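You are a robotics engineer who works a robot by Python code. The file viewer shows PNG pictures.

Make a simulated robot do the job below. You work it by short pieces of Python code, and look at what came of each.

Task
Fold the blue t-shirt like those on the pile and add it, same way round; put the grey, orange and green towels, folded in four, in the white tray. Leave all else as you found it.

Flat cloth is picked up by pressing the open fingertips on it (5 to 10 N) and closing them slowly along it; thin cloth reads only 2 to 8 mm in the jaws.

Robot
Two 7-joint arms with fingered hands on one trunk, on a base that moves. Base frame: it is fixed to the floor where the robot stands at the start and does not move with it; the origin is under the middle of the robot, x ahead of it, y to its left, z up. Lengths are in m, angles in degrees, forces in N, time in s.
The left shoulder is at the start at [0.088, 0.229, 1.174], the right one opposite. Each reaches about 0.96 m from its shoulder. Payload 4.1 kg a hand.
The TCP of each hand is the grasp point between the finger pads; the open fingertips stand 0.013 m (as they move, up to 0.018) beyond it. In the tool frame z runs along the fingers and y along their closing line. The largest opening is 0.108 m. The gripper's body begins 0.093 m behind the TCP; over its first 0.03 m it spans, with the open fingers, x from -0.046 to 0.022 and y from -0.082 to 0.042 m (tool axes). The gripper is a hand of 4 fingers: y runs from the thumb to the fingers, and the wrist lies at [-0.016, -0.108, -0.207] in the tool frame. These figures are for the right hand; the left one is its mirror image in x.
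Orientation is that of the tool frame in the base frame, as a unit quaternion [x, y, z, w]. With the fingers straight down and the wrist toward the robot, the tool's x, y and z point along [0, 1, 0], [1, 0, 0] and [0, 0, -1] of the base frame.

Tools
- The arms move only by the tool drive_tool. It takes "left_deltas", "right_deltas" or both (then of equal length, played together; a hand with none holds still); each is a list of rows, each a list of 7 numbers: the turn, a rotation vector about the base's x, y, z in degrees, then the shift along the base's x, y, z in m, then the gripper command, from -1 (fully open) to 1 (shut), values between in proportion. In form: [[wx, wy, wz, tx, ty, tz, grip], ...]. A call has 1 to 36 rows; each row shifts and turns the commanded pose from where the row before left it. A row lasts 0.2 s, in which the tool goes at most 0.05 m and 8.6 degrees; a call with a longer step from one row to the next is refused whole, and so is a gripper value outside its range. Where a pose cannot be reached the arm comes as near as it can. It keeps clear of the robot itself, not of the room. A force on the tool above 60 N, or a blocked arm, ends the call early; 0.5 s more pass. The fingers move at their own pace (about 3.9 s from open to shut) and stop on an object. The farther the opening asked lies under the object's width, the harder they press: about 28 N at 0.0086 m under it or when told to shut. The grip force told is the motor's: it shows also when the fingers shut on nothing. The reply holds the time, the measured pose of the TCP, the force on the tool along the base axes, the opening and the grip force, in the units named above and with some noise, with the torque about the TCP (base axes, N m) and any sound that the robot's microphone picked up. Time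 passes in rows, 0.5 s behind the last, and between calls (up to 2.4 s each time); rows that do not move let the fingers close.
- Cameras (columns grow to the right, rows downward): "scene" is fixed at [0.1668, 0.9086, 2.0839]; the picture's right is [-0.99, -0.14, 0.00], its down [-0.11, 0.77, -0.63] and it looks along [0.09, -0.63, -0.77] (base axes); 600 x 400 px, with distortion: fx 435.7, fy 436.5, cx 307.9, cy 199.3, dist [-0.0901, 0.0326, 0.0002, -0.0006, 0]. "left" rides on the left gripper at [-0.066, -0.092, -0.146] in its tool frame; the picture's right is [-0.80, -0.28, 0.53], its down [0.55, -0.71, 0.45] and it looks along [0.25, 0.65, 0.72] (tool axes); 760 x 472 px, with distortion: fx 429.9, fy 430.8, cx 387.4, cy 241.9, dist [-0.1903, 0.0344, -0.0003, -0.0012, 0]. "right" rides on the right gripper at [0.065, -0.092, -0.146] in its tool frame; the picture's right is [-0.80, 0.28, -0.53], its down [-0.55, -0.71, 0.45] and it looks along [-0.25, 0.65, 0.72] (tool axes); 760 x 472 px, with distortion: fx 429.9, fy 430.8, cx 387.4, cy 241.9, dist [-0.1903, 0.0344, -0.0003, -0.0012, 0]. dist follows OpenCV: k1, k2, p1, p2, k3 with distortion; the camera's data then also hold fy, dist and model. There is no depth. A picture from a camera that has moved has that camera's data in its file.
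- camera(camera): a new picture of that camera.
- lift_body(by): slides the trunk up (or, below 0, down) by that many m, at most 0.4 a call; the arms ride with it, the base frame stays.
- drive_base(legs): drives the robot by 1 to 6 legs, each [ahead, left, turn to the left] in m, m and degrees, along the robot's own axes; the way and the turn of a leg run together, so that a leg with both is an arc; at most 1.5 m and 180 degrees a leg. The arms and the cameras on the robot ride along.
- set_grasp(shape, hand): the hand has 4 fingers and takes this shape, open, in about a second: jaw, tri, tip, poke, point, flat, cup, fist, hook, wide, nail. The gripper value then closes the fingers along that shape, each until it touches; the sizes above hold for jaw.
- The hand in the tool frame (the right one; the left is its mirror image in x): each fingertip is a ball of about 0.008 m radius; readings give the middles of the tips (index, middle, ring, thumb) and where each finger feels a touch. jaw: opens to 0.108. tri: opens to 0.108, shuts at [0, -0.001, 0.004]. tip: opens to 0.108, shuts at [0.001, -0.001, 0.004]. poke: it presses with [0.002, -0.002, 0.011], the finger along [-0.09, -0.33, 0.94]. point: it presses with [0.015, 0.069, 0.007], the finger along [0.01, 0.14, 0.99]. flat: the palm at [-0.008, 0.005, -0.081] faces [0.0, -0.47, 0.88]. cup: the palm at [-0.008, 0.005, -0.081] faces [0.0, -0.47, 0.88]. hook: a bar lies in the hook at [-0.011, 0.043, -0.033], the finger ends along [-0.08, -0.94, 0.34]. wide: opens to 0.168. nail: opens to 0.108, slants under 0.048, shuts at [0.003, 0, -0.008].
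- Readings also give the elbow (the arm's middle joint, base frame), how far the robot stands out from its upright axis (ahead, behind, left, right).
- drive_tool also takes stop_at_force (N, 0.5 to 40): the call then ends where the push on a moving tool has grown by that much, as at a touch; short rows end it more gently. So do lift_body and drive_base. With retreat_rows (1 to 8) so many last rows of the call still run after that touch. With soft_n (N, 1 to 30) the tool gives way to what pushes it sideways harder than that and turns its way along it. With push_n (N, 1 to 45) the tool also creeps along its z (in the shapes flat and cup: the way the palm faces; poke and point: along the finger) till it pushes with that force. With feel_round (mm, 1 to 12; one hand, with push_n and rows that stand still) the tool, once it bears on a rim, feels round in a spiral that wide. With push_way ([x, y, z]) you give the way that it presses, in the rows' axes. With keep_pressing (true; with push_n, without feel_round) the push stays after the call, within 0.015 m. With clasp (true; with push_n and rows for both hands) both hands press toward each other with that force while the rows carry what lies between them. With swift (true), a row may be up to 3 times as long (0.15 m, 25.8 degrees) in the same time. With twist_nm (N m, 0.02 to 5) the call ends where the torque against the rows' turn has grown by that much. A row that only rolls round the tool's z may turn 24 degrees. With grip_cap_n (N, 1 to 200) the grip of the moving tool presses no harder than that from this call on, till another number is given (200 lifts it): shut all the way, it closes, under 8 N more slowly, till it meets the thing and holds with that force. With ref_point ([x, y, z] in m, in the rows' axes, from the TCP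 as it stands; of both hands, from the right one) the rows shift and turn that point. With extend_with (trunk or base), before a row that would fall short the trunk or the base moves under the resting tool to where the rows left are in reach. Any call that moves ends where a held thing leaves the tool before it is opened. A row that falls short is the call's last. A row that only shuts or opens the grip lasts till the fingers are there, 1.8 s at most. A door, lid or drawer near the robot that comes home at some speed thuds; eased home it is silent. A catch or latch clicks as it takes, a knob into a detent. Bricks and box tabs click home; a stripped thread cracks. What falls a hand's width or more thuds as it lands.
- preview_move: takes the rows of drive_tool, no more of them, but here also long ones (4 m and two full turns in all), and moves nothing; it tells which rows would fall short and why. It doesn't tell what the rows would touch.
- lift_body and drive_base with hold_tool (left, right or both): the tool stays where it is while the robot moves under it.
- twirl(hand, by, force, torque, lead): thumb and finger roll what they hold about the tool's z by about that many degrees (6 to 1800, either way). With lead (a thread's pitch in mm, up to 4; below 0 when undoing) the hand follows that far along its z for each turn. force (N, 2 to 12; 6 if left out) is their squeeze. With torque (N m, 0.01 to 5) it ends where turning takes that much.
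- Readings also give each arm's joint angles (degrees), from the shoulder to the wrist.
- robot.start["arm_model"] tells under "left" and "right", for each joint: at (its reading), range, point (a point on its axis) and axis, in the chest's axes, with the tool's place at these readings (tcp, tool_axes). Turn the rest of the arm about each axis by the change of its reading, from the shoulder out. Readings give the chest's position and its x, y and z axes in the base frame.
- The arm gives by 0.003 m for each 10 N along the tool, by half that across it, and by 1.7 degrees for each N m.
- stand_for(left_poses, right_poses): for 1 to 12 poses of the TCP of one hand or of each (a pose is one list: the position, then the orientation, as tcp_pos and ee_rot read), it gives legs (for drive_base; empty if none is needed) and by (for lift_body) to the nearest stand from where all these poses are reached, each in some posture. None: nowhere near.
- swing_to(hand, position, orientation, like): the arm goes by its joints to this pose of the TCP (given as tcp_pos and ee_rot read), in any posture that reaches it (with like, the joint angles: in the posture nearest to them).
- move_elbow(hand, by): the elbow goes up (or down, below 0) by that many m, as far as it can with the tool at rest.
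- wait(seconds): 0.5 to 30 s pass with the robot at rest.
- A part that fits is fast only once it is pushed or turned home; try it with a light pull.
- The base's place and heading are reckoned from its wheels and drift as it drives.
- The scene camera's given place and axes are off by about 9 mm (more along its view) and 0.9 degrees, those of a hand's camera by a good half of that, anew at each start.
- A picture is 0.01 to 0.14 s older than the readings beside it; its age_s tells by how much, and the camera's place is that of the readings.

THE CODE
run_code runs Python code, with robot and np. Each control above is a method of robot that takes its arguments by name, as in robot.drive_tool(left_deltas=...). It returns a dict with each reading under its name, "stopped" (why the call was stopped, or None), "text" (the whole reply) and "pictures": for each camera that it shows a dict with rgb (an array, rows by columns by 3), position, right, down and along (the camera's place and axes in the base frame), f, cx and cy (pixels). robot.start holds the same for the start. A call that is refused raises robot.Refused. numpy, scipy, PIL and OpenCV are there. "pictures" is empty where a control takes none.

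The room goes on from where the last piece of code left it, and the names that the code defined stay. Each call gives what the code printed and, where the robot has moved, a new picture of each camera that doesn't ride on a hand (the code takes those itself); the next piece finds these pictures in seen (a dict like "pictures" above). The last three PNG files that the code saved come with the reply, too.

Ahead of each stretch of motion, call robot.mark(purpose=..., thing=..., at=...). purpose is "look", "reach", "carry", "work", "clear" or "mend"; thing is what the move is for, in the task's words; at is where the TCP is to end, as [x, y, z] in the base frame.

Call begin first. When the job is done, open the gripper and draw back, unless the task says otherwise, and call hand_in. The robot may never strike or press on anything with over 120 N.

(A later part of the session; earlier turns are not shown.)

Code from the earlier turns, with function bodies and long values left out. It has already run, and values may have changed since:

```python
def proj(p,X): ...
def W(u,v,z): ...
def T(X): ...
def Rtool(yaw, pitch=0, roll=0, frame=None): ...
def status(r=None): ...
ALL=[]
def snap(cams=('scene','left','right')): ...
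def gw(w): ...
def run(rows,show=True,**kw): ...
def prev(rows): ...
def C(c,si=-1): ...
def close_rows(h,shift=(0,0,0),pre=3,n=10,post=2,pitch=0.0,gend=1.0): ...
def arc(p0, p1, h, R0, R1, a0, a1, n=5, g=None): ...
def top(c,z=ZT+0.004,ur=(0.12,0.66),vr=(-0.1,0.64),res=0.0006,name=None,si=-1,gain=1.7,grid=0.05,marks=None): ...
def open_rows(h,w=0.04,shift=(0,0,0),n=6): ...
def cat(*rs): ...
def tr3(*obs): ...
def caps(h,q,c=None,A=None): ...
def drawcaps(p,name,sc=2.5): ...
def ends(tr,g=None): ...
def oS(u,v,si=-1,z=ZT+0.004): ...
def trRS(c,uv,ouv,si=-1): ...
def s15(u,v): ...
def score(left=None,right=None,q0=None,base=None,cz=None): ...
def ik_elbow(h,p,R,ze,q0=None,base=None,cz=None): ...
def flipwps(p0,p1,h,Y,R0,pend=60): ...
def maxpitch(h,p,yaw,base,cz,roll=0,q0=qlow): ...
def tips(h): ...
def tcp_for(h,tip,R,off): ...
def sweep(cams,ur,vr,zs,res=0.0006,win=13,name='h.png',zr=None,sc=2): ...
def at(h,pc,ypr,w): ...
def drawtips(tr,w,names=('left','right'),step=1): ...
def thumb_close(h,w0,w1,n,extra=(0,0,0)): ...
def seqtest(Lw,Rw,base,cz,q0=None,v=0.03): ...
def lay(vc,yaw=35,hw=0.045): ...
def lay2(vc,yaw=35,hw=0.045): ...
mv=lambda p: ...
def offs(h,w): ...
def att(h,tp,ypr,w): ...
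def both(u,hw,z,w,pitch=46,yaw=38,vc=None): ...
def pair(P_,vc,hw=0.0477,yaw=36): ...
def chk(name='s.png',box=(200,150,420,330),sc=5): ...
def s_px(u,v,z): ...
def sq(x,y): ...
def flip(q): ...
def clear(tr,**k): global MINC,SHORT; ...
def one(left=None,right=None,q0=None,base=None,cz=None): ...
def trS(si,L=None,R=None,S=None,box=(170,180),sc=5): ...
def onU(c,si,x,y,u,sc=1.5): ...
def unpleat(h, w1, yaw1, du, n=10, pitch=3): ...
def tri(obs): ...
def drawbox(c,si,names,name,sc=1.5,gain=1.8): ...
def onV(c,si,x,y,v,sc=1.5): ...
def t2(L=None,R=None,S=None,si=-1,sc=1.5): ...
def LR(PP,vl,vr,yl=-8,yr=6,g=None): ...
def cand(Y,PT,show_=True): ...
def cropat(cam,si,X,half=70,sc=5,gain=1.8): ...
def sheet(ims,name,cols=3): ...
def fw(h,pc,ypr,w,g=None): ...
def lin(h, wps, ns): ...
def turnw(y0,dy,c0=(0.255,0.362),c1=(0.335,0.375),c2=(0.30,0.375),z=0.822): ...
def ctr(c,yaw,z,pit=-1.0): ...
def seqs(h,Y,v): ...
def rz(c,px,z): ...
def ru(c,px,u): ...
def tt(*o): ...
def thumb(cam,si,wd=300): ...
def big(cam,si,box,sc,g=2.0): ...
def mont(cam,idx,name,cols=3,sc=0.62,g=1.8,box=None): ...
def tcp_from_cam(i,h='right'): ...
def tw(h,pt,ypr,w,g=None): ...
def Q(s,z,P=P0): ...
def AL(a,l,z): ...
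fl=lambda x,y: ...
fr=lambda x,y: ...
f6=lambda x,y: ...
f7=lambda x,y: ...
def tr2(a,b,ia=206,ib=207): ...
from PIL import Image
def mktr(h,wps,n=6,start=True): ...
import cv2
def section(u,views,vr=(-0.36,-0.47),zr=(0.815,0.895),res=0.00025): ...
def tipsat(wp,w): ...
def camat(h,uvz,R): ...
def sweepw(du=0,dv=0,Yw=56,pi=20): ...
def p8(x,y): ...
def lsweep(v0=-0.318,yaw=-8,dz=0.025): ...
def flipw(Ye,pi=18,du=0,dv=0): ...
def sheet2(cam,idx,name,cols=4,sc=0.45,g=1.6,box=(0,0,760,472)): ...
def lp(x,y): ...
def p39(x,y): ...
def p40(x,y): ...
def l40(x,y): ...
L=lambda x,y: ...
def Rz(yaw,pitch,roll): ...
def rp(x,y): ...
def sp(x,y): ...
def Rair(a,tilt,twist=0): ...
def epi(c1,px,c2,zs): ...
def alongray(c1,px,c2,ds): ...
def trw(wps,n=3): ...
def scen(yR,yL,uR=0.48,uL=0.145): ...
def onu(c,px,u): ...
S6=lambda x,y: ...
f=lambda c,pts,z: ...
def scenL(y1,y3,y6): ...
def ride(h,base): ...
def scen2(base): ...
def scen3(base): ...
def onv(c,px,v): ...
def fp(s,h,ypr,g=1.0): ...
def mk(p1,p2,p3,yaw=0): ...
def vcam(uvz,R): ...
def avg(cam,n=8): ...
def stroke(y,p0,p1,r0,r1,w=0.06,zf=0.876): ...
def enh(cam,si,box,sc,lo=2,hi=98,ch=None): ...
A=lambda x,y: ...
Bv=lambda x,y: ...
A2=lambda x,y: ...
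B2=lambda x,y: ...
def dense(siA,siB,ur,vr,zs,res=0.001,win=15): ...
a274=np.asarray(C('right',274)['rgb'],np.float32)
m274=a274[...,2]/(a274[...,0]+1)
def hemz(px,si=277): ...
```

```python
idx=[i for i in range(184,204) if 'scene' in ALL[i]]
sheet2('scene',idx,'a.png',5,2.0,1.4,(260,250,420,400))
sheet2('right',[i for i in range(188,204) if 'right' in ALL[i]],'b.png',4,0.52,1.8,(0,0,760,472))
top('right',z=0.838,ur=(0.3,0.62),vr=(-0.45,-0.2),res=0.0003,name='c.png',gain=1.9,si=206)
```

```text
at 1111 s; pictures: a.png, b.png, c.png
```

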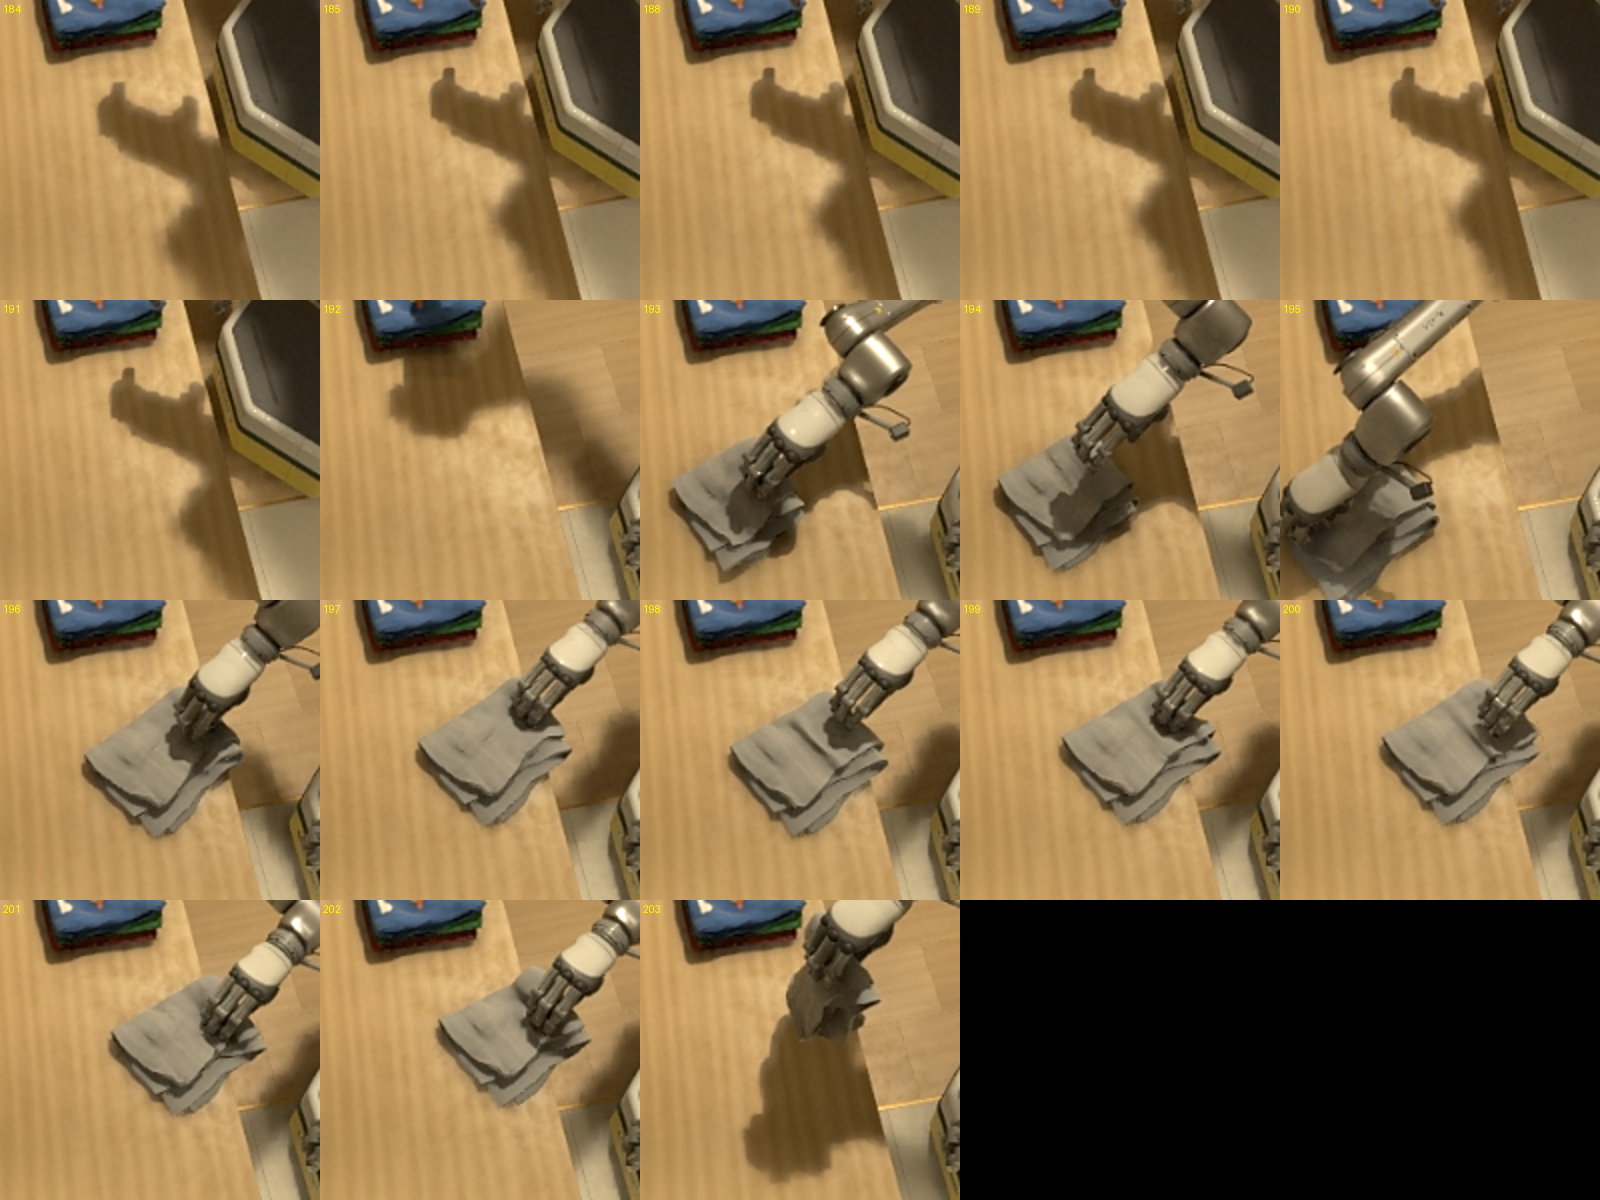

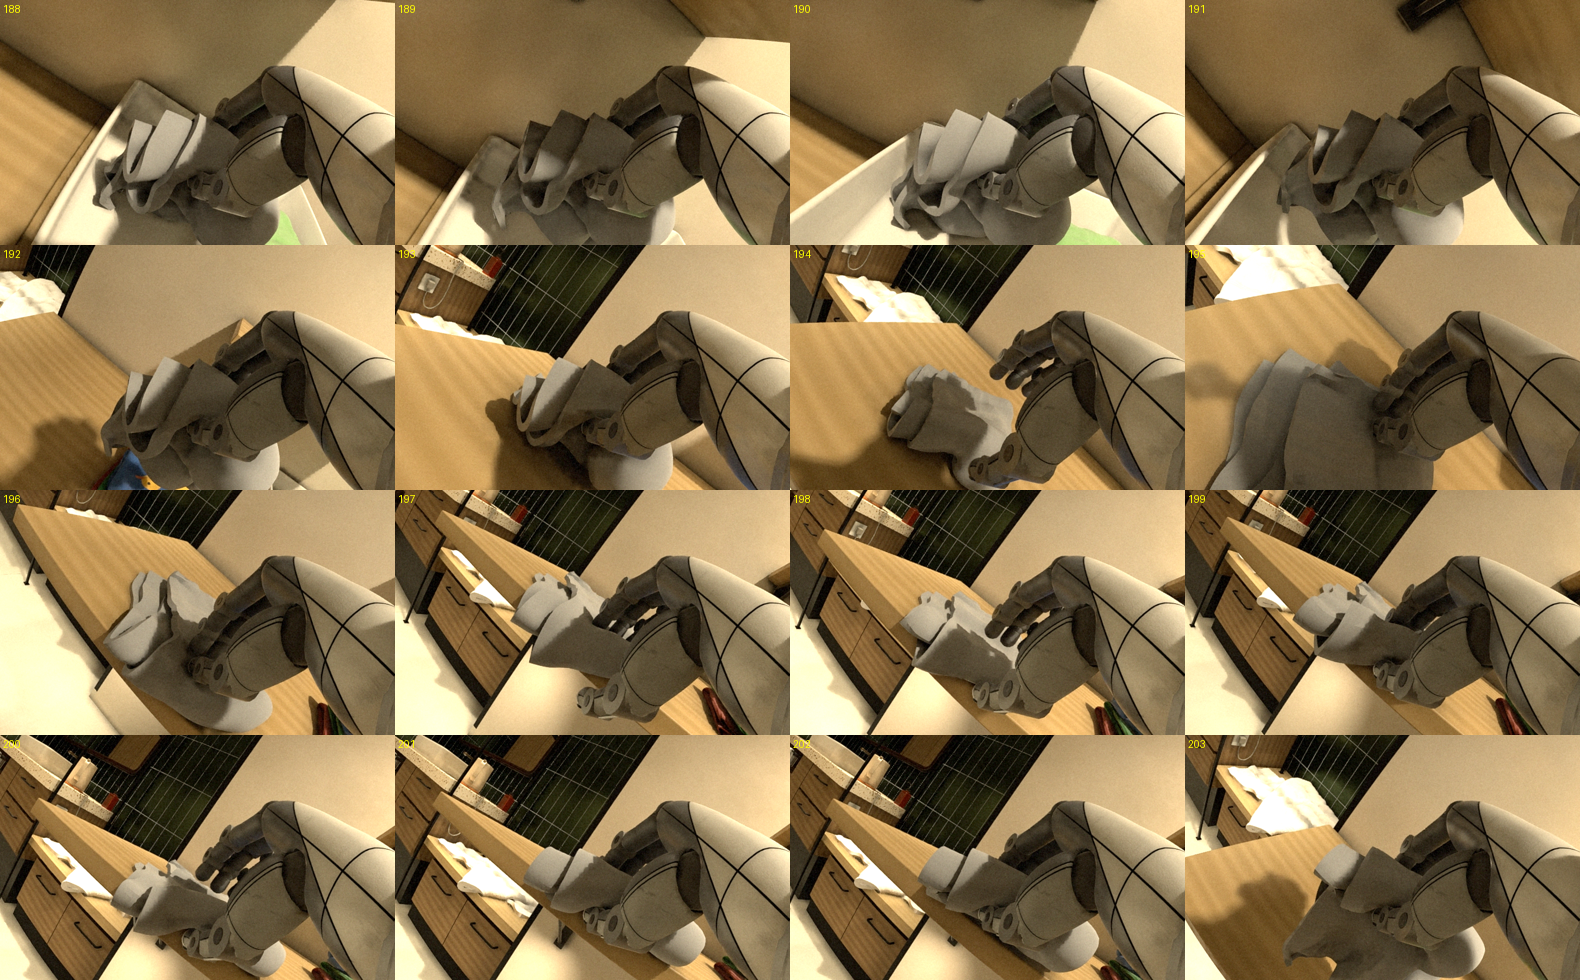

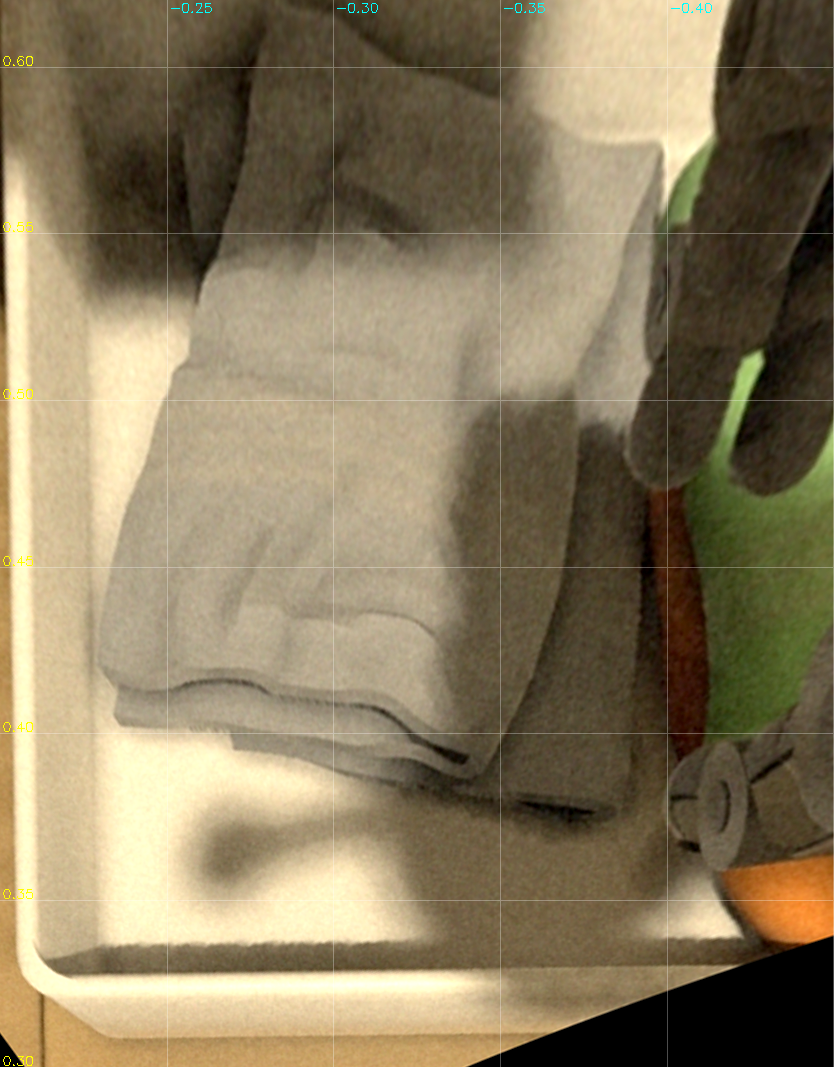

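```python
big('right',277,(0,200,110,420),5,2.2).save('a.png')
big('right',274,(150,170,260,280),9,2.0).save('b.png')
A=lambda x,y:('right',274,60+x/6,100+y/6)
B5=lambda x,y:('right',275,130+x/5,330+y/5)
print('corner',tri([A(157,370),B5(165,130)]),'crease L',tri([A(178,533),B5(222,372)]),'crease R',tri([A(412,548),B5(497,320)]))
print('lower 4th',tri([A(75,665),B5(175,540)]))
print('3rd corner',[rz(C('right',275),(130+210/5,330+668/5),z).round(3) for z in(0.825,0.835)])
c=C('right',275)
print(tri([A(720,790),B5(960,535)]))
```

```text
corner (array([ 0.385, -0.26 ,  0.854]), [0.0004, 0.0004]) crease L (array([ 0.363, -0.283,  0.858]), [0.0002, 0.0002]) crease R (array([ 0.381, -0.308,  0.858]), [0.0009, 0.0009])
lower 4th (array([ 0.344, -0.281,  0.844]), [0.0015, 0.0015])
3rd corner [array([ 0.334, -0.288,  0.825]), array([ 0.334, -0.291,  0.835])]
(array([ 0.38 , -0.364,  0.849]), [0.0002, 0.0002])
at 1111 s; pictures: a.png, b.png
```

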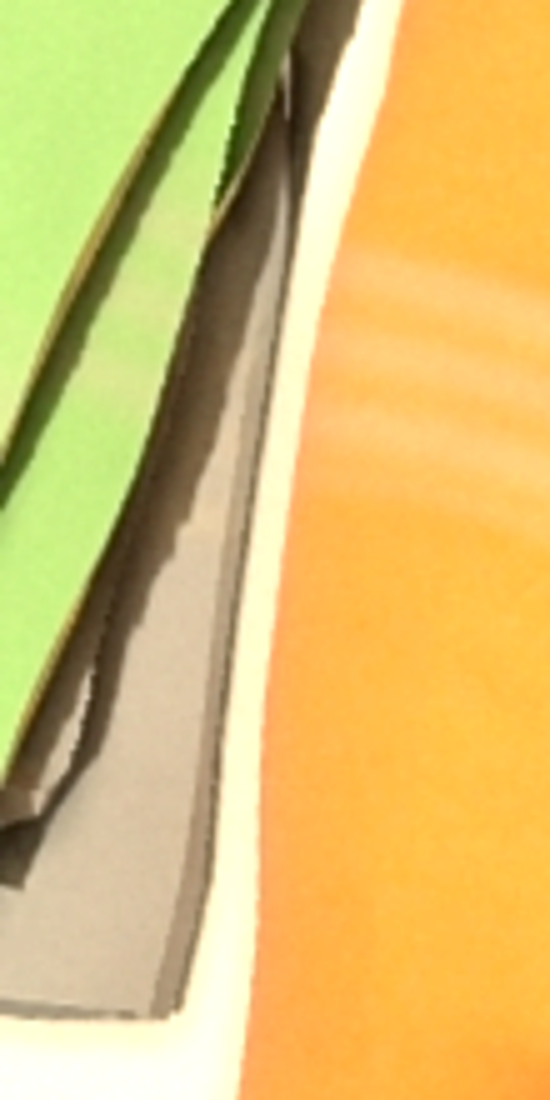

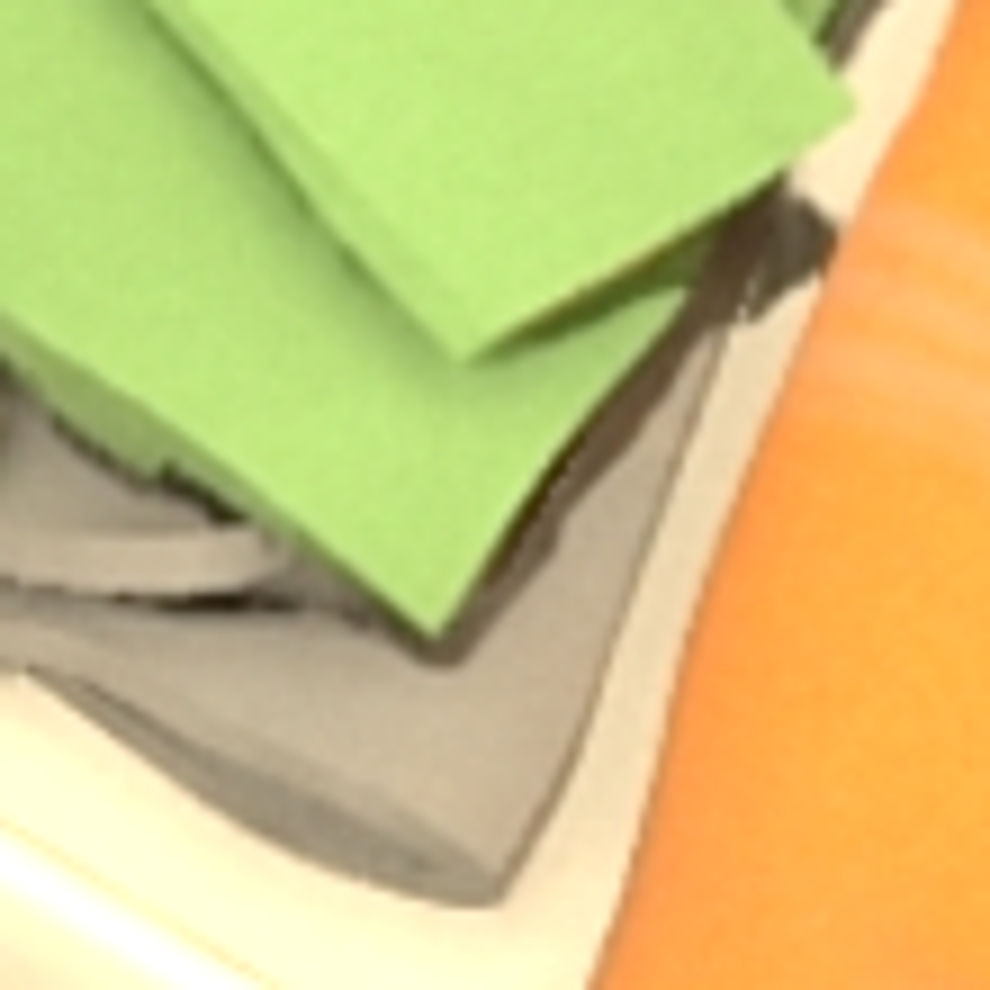

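```python
def iw(pc,ypr,w):
    R=Rtool(*ypr);o=offs('right',w)[0]
    return (tuple(np.array(pc)-T(R@o)),R,gw(w))
print(offs('right',0.10))
YP=(0,3,-12)
pre=[((0.36,-0.47,0.975),Rtool(-8,-1,-3),gw(0.085)),iw((0.368,-0.31,0.935),(-2,3,-10),0.10),iw((0.369,-0.284,0.895),YP,0.10)]
st=[iw((0.371,-0.283,0.858),YP,0.10),iw((0.346,-0.30,0.851),(0,-2,-12),0.10),iw((0.35,-0.30,0.91),(0,-2,-10),0.10)]
rows,tr=lin('right',pre+st,[4,5,3,3,4,3]); clear(tr); r=prev(rows)
rows,tr=lin('right',pre,[4,5,3]); clear(tr)
if MINC>0.015 and 'every row' in r['text']:
    robot.mark(purpose='mend',thing='grey towel',at=list(map(float,W(*st[1][0]))))
    r=run(rows)
    avg('right',6)
    big('right',-1,(130,80,560,472),2.8,1.8).save('r.png')
    print([t.round(3) for t in tips('right')])
```

```text
[[ 0.009   0.0575  0.004 ]
 [-0.0097  0.0575  0.004 ]
 [-0.0275  0.0575  0.    ]
 [-0.006  -0.0575  0.0025]]
n 23 short {} {('right', 'trayL'): ((0.034), 'fing', 15), ('right', 'trayF'): ((-0.03), 'fing', 19)} {'right': array([  53.,   61.,  -41.,  112., -131.,   89., -132.])}
22 rows; every row is in reach
right fingertips at the last pose, as now bent (base frame): [[0.41, -0.186, 0.91], [0.415, -0.203, 0.914], [0.421, -0.218, 0.921], [0.332, -0.224, 0.917]]
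n 13 short {} {('right', 'trayL'): ((0.048), 'fing', 12), ('right', 'trayF'): ((0.014), 'fing', 12)} {'right': array([  52.,   58.,  -43.,  112., -140.,   88., -129.])}
at 1111 s; pictures: scene
```

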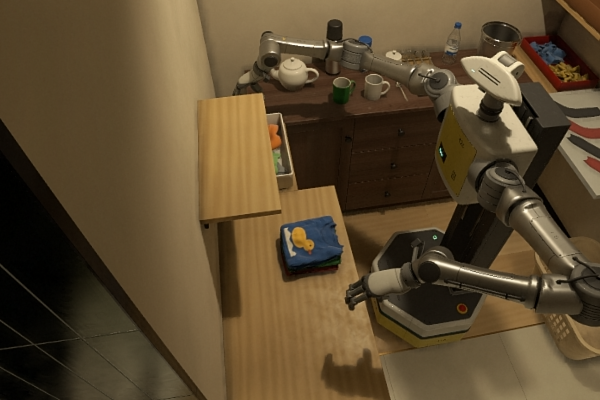

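```python
robot.mark(purpose='mend',thing='grey towel',at=list(map(float,W(*st[1][0]))))
r=run(rows)
avg('right',6)
big('right',-1,(130,80,560,472),2.8,1.8).save('r.png')
print([t.round(3) for t in tips('right')])
```

```text
t=1115.0 stopped=None
 L uvz=[0.1913 0.3552 0.9967] w=0.0770 gf=0.0 F=[-0.6  0.3 -1.7] q=[  99  113 -104  130 -123   39 -122] elb=[-0.22  0.55  1.28]
 R uvz=[ 0.3106 -0.2929  0.8982] w=0.1012 gf=0.0 F=[2.1 2.2 0.3] q=[  53   59  -44  113 -140   89 -129] elb=[ 0.03 -0.56  1.08]
 base uv=[-0.307 -0.048] hd=17.5 chest z=1.155
avg 278
[array([ 0.368, -0.286,  0.894]), array([ 0.367, -0.304,  0.9  ]), array([ 0.368, -0.321,  0.906]), array([ 0.253, -0.3  ,  0.894])]
at 1115 s; pictures: scene, r.png
```

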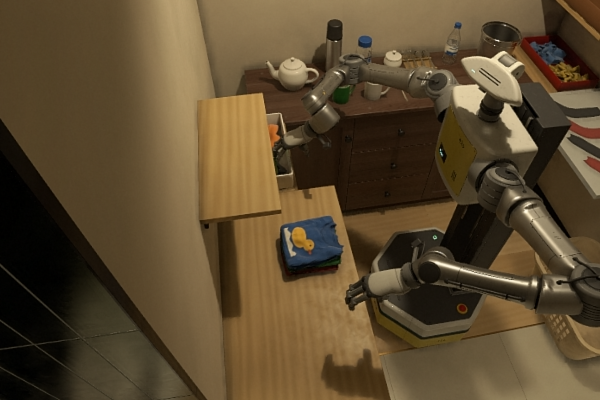

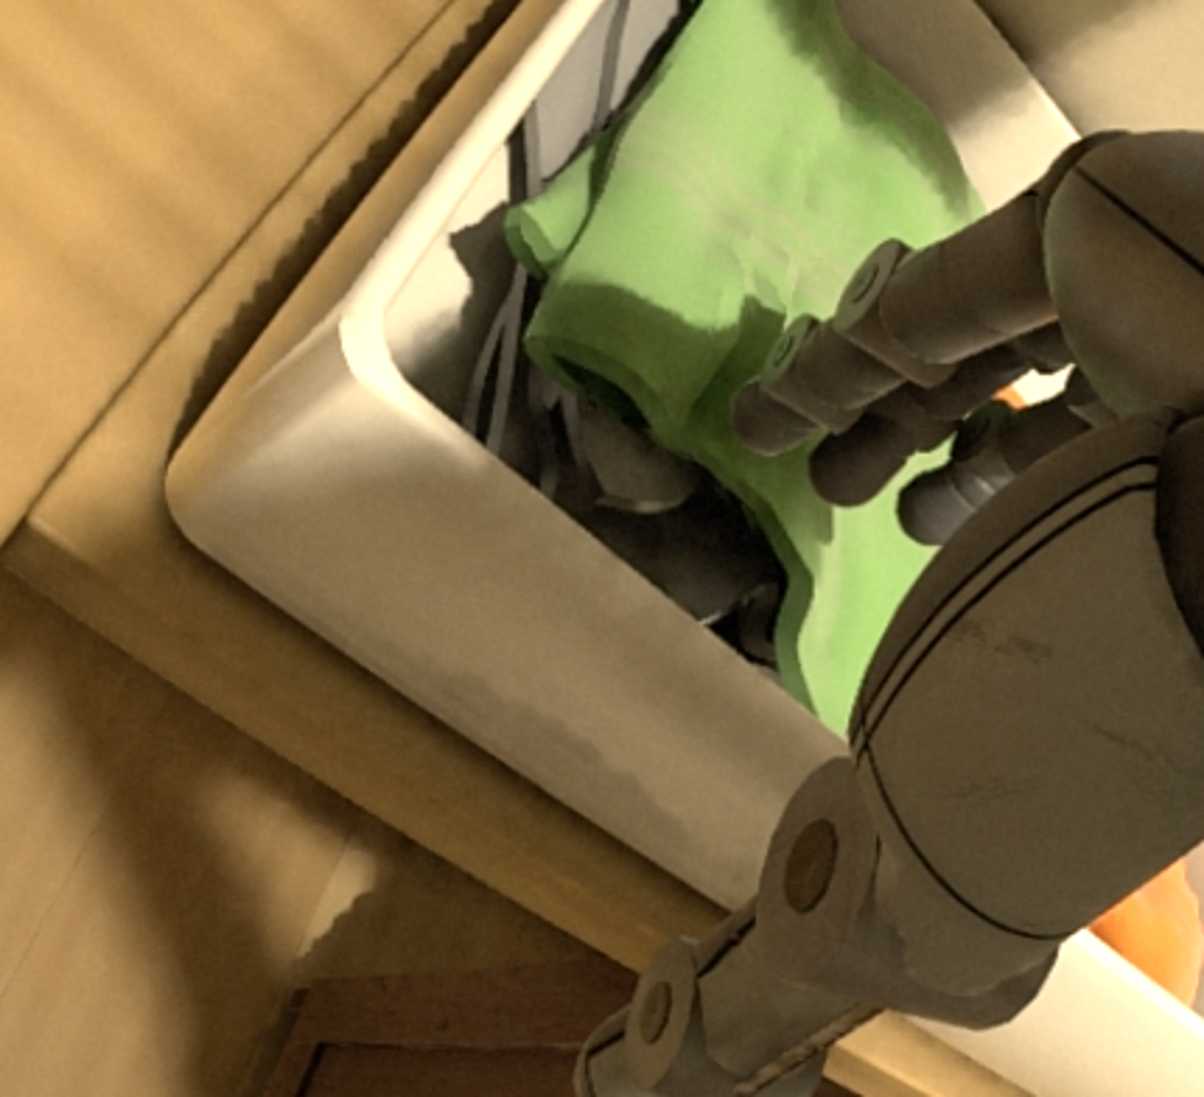

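```python
avg('right',16)
a=np.asarray(C('right',-1)['rgb'],float)[170:330,280:440]
o=np.clip((a/90.0),0,1)**0.8*255
Image.fromarray(o.astype(np.uint8)).resize((1120,1120),Image.BICUBIC).save('a.png')
for X in [(0.385,-0.26,0.854),(0.363,-0.283,0.858),(0.381,-0.308,0.858),(0.378,-0.328,0.844),(0.371,-0.283,0.85)]:
    print(X,((np.array(proj(C('right',-1),W(*X))).ravel()[:2]-(280,170))*7).round(0))
```

```text
avg 279
(0.385, -0.26, 0.854) [379. 235.]
(0.363, -0.283, 0.858) [524. 583.]
(0.381, -0.308, 0.858) [790. 613.]
(0.378, -0.328, 0.844) [819. 821.]
(0.371, -0.283, 0.85) [491. 546.]
at 1115 s; pictures: a.png
```

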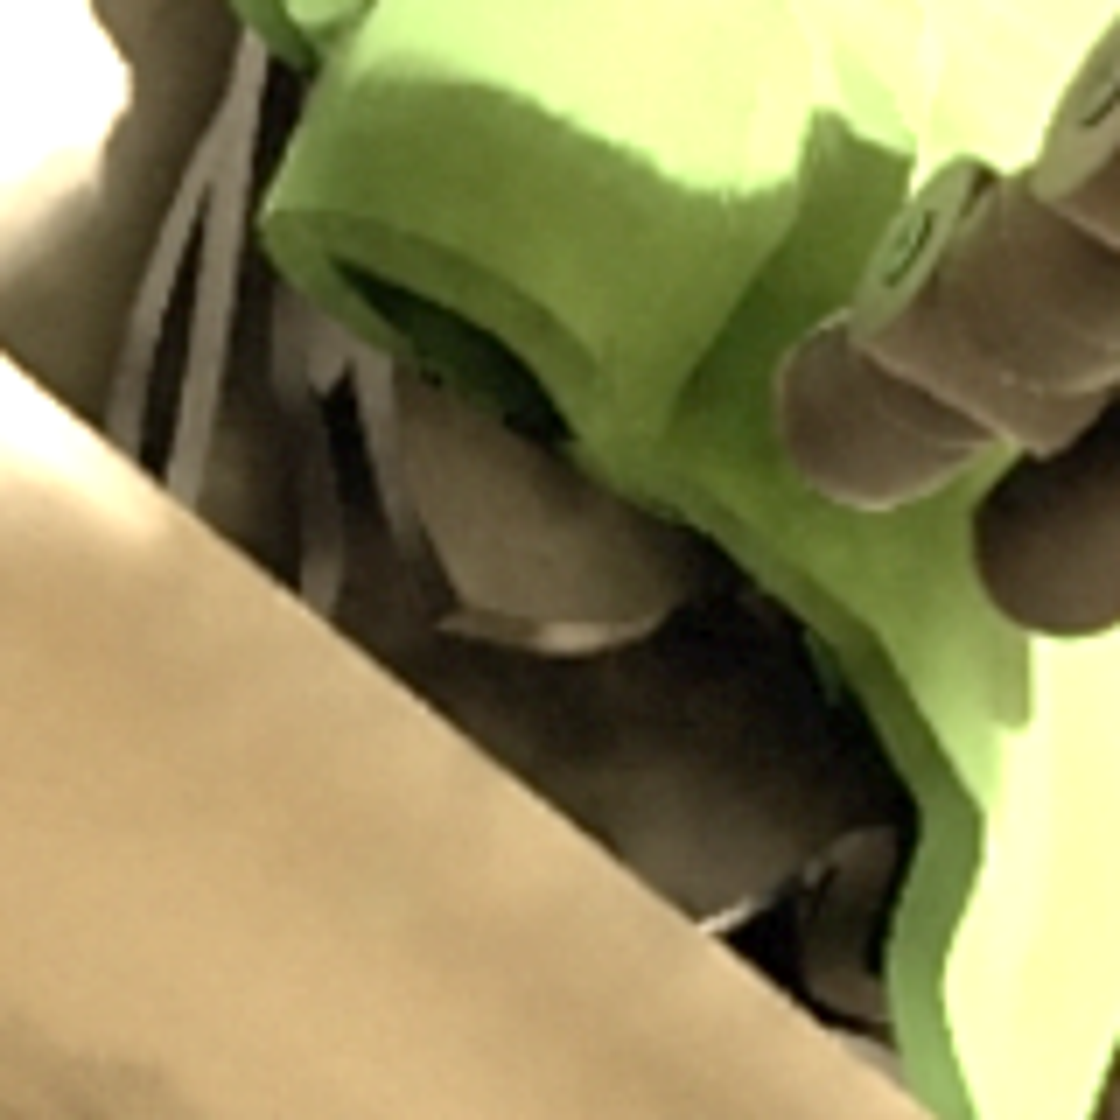

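```python
D7=lambda x,y:('right',279,280+x/7,170+y/7)
print('corner',tri([A(178,540),B5(222,374),D7(442,628)]))
print('hem',tri([A(412,548),D7(680,605)]))
c=C('right',279)
print('lower edges',[rz(c,(280+x/7,170+y/7),z).round(3) for x,y,z in [(120,440,0.824),(185,490,0.83),(320,605,0.838)]])
print('rim',[rz(c,(130+x/2.8,80+y/2.8),0.888).round(3) for x,y in [(420,400),(830,735)]])
```

```text
corner (array([ 0.363, -0.281,  0.851]), [0.0021, 0.0007, 0.0025])
hem (array([ 0.387, -0.305,  0.846]), [0.0015, 0.0015])
lower edges [array([ 0.375, -0.259,  0.824]), array([ 0.371, -0.264,  0.83 ]), array([ 0.364, -0.277,  0.838])]
rim [array([ 0.321, -0.231,  0.888]), array([ 0.322, -0.323,  0.888])]
at 1115 s; pictures: none, as the robot has not moved
```

```python
wps=[((0.30,-0.31,0.95),Rtool(0,4,-8),gw(0.104)),((0.25,-0.40,1.03),Rtool(0,5,-2),-1.0),((0.21,-0.47,1.08),Rtool(0,5,0),-1.0)]
rows,tr=lin('right',wps,[3,4,4]); clear(tr); r=prev(rows)
if MINC>0.01 and 'every row' in r['text']:
    robot.mark(purpose='clear',thing='grey towel',at=list(map(float,W(0.21,-0.47,1.08))))
    r=run(rows)
P=snap(); avg('right',6)
big('right',-1,(0,0,480,400),2.5,1.5).save('r.png')
avg('scene',8); big('scene',-1,(255,195,365,295),9,1.3).save('s.png')
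avg('left',4); big('left',-1,(520,0,760,320),3.5,1.6).save('l.png')
```

```text
n 12 short {} {('right', 'trayL'): ((0.049), 'fing', 0), ('right', 'trayF'): ((0.014), 'fing', 0)} {'right': array([  29.,  110.,  -22.,  114.,  -88.,   51., -150.])}
11 rows; every row is in reach
right fingertips at the last pose, as now bent (base frame): [[0.394, -0.358, 1.08], [0.4, -0.376, 1.081], [0.406, -0.393, 1.085], [0.291, -0.408, 1.072]]
t=1118.3 stopped=None
 L uvz=[0.1912 0.3547 0.9969] w=0.0770 gf=0.1 F=[-1.4  0.1 -1.9] q=[  99  113 -104  130 -123   39 -122] elb=[-0.22  0.55  1.28]
 R uvz=[ 0.2098 -0.4687  1.0802] w=0.1064 gf=0.0 F=[ 1.6  0.2 -2. ] q=[  25  112  -18  114  -88   49 -150] elb=[-0.21 -0.64  1.3 ]
 base uv=[-0.307 -0.048] hd=17.5 chest z=1.156
snap 280
avg 281
avg 282
avg 283
at 1118 s; pictures: scene, r.png, s.png, l.png
```

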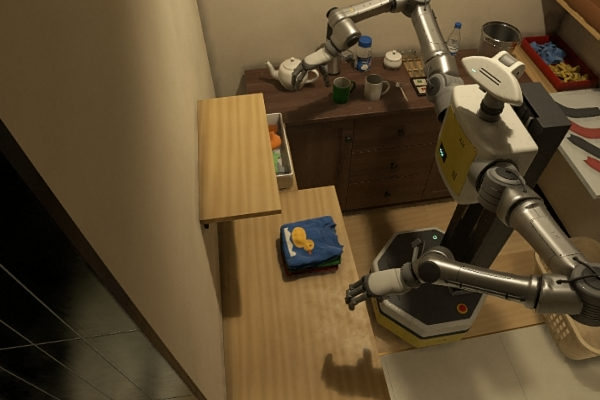

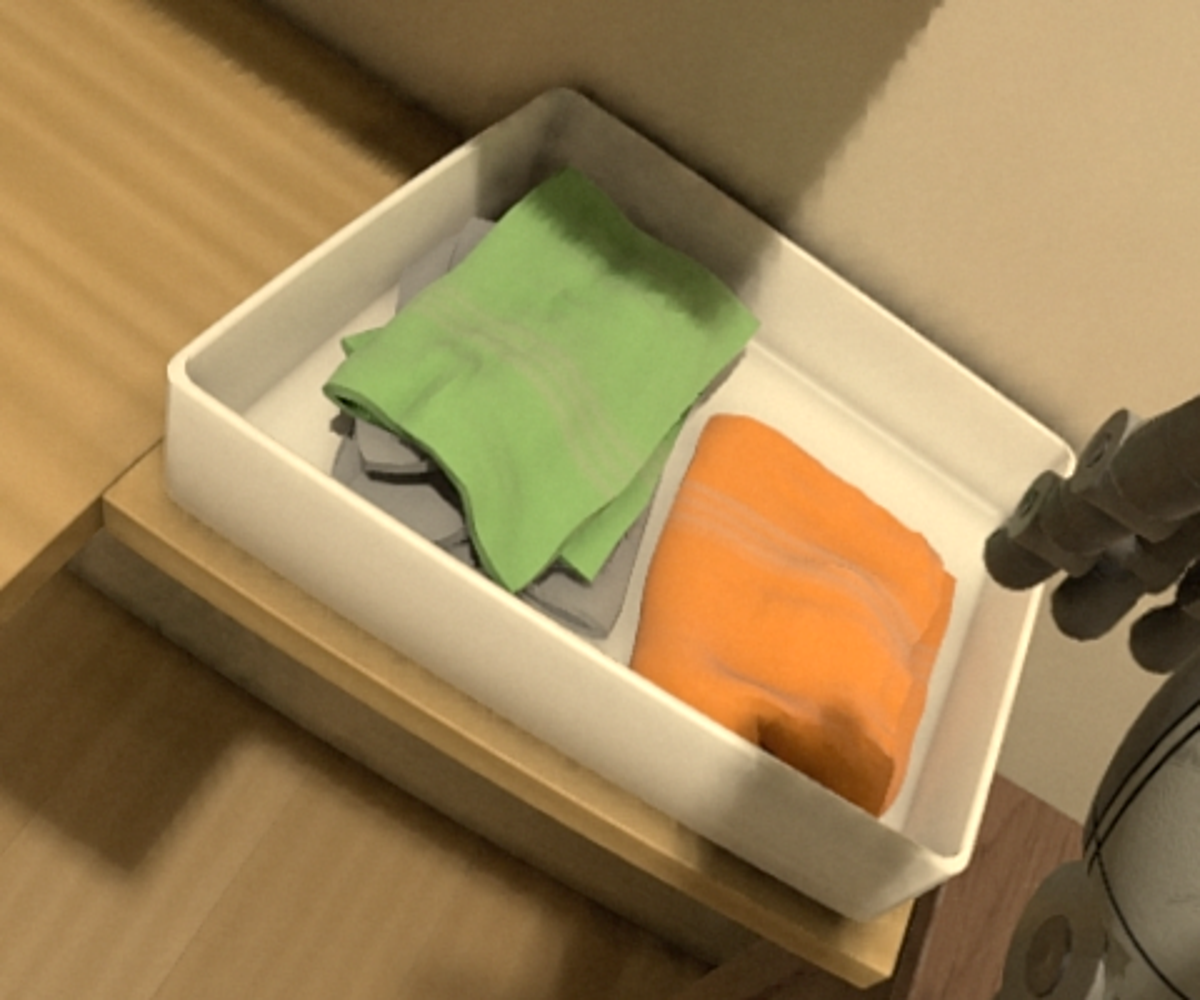

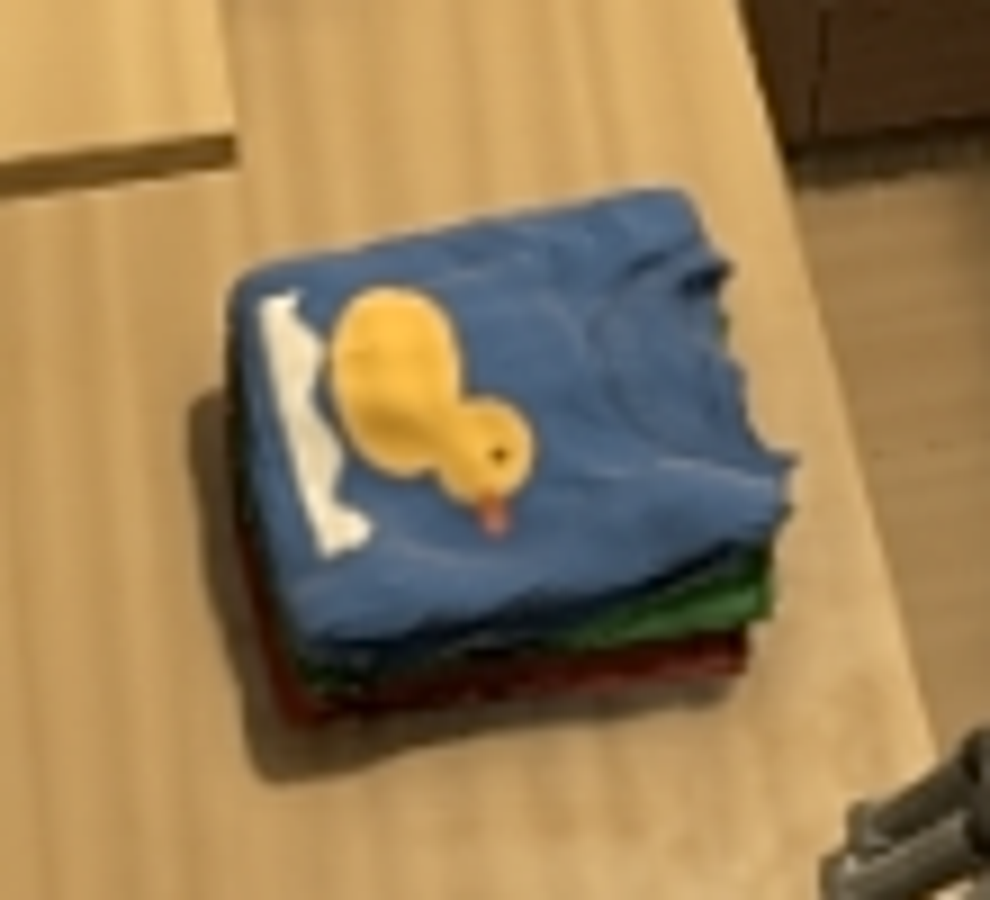

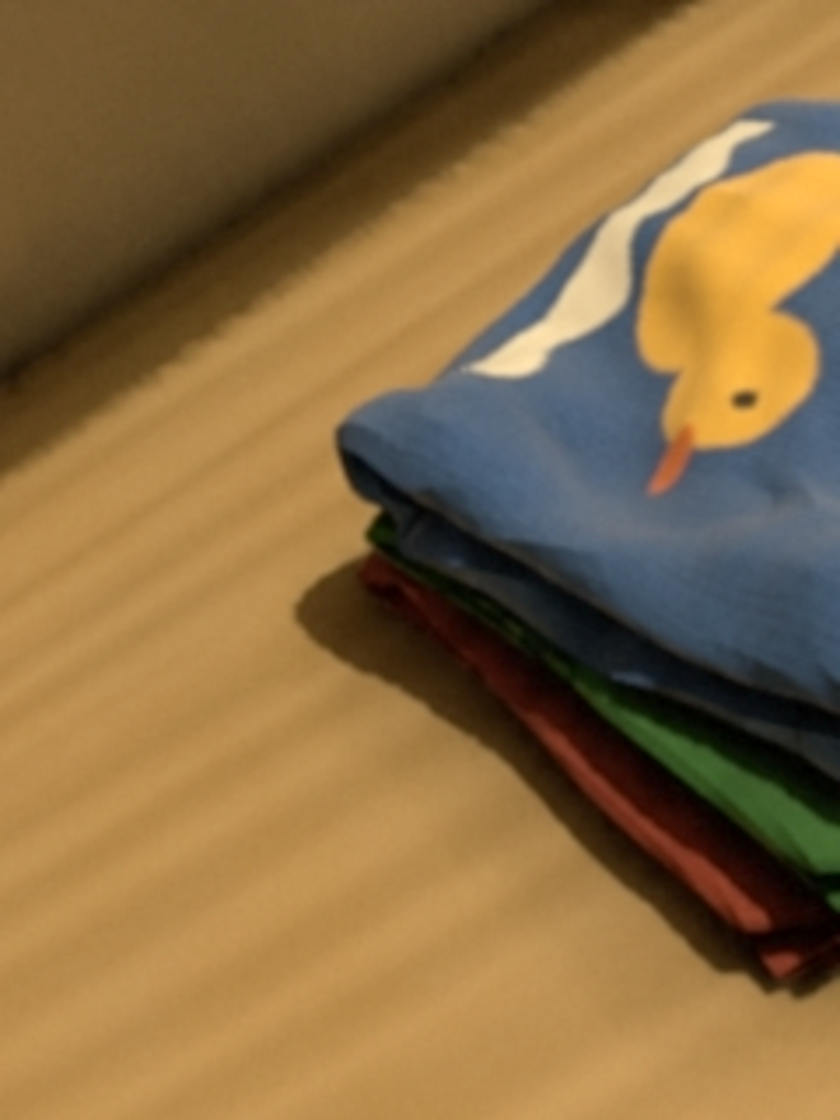

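```python
s0=np.asarray(robot.start['pictures']['scene']['rgb']); s1=np.asarray(C('scene',282)['rgb']); s2=np.asarray(C('scene',264)['rgb'])
def g_(a): return np.clip(255*((a/255.)*1.4)**0.85,0,255).astype(np.uint8)
im=np.concatenate([g_(s0[:,180:]),g_(s1[:,180:])],1)
Image.fromarray(im).resize((1596,760),Image.LANCZOS).save('a.png')
im=np.concatenate([g_(s0[195:295,255:365]),g_(s1[195:295,255:365])],1)
Image.fromarray(im).resize((1540,700),Image.BICUBIC).save('b.png')
status()
```

```text
t=1118.3 stopped=None
 L uvz=[0.1912 0.3547 0.9969] w=0.0770 gf=0.1 F=[-1.4  0.1 -1.9] q=[  99  113 -104  130 -123   39 -122] elb=[-0.22  0.55  1.28]
 R uvz=[ 0.2098 -0.4687  1.0802] w=0.1064 gf=0.0 F=[ 1.6  0.2 -2. ] q=[  25  112  -18  114  -88   49 -150] elb=[-0.21 -0.64  1.3 ]
 base uv=[-0.307 -0.048] hd=17.5 chest z=1.156
at 1118 s; pictures: a.png, b.png
```

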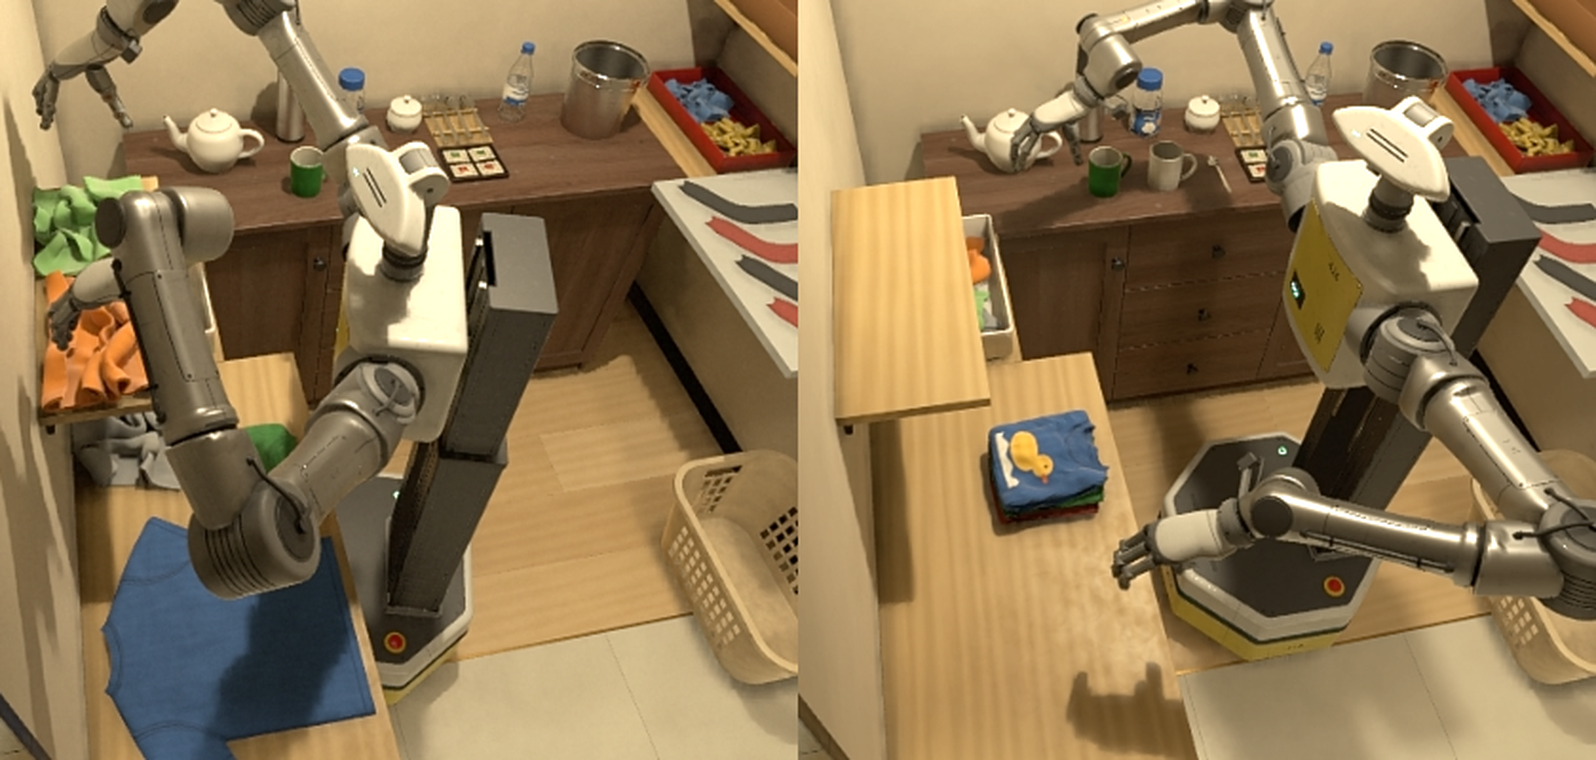

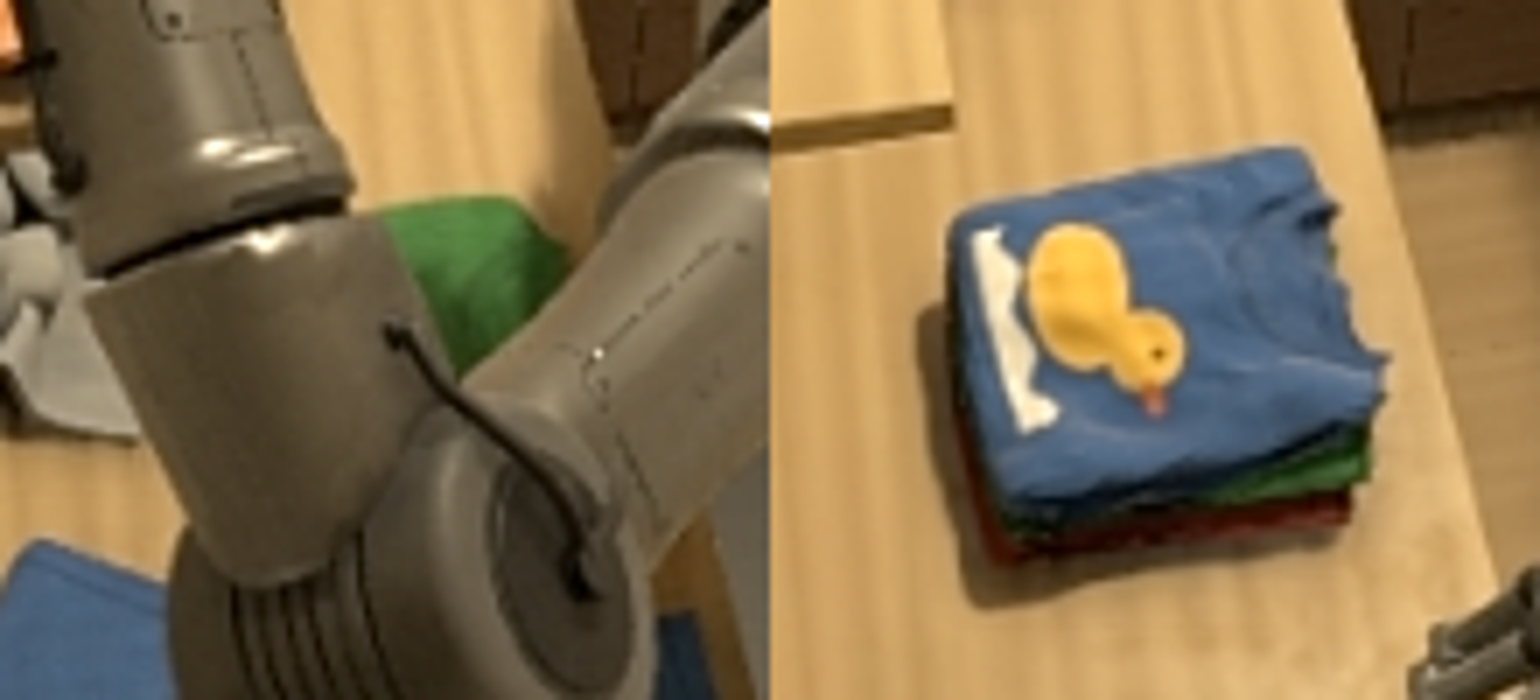

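```python
idx=[i for i in range(0,40) if 'scene' in ALL[i]][::4][:9]+[282]
sheet2('scene',idx,'a.png',5,3.4,1.5,(265,200,355,290))
```

```text
at 1118 s; pictures: a.png
```

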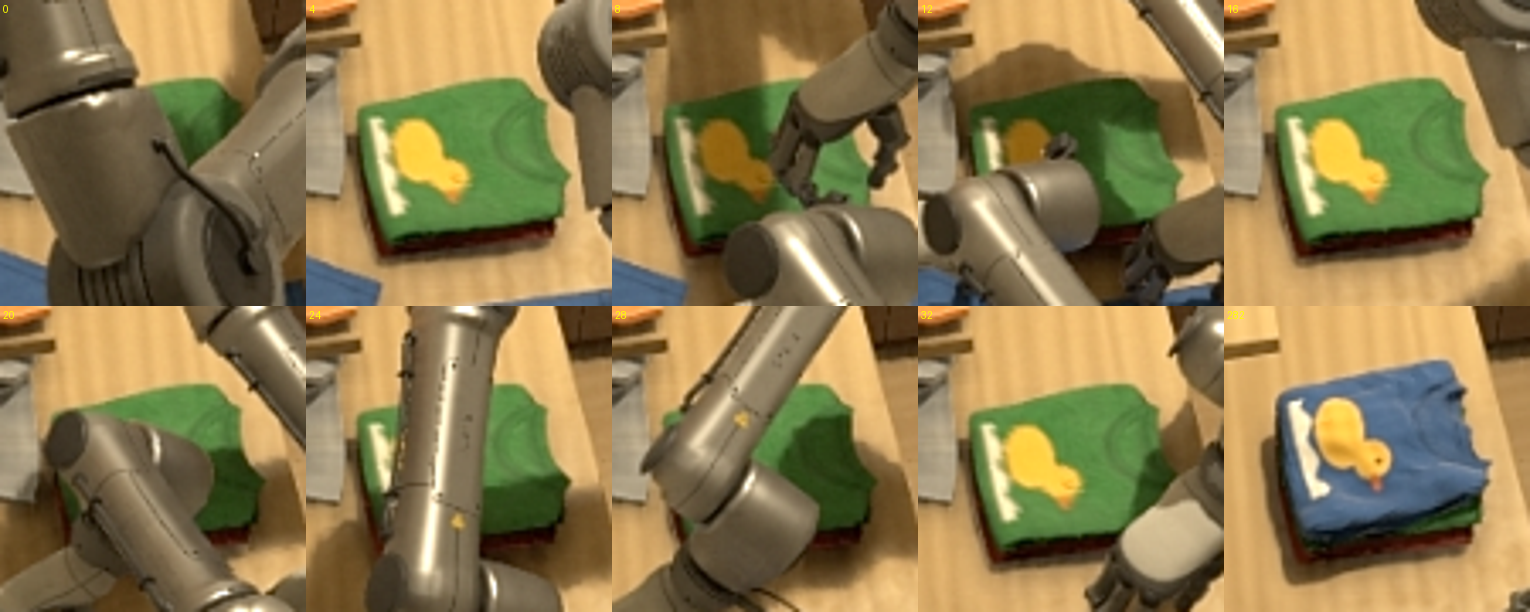

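Request:
hand_in()

```text
Handed in.
```

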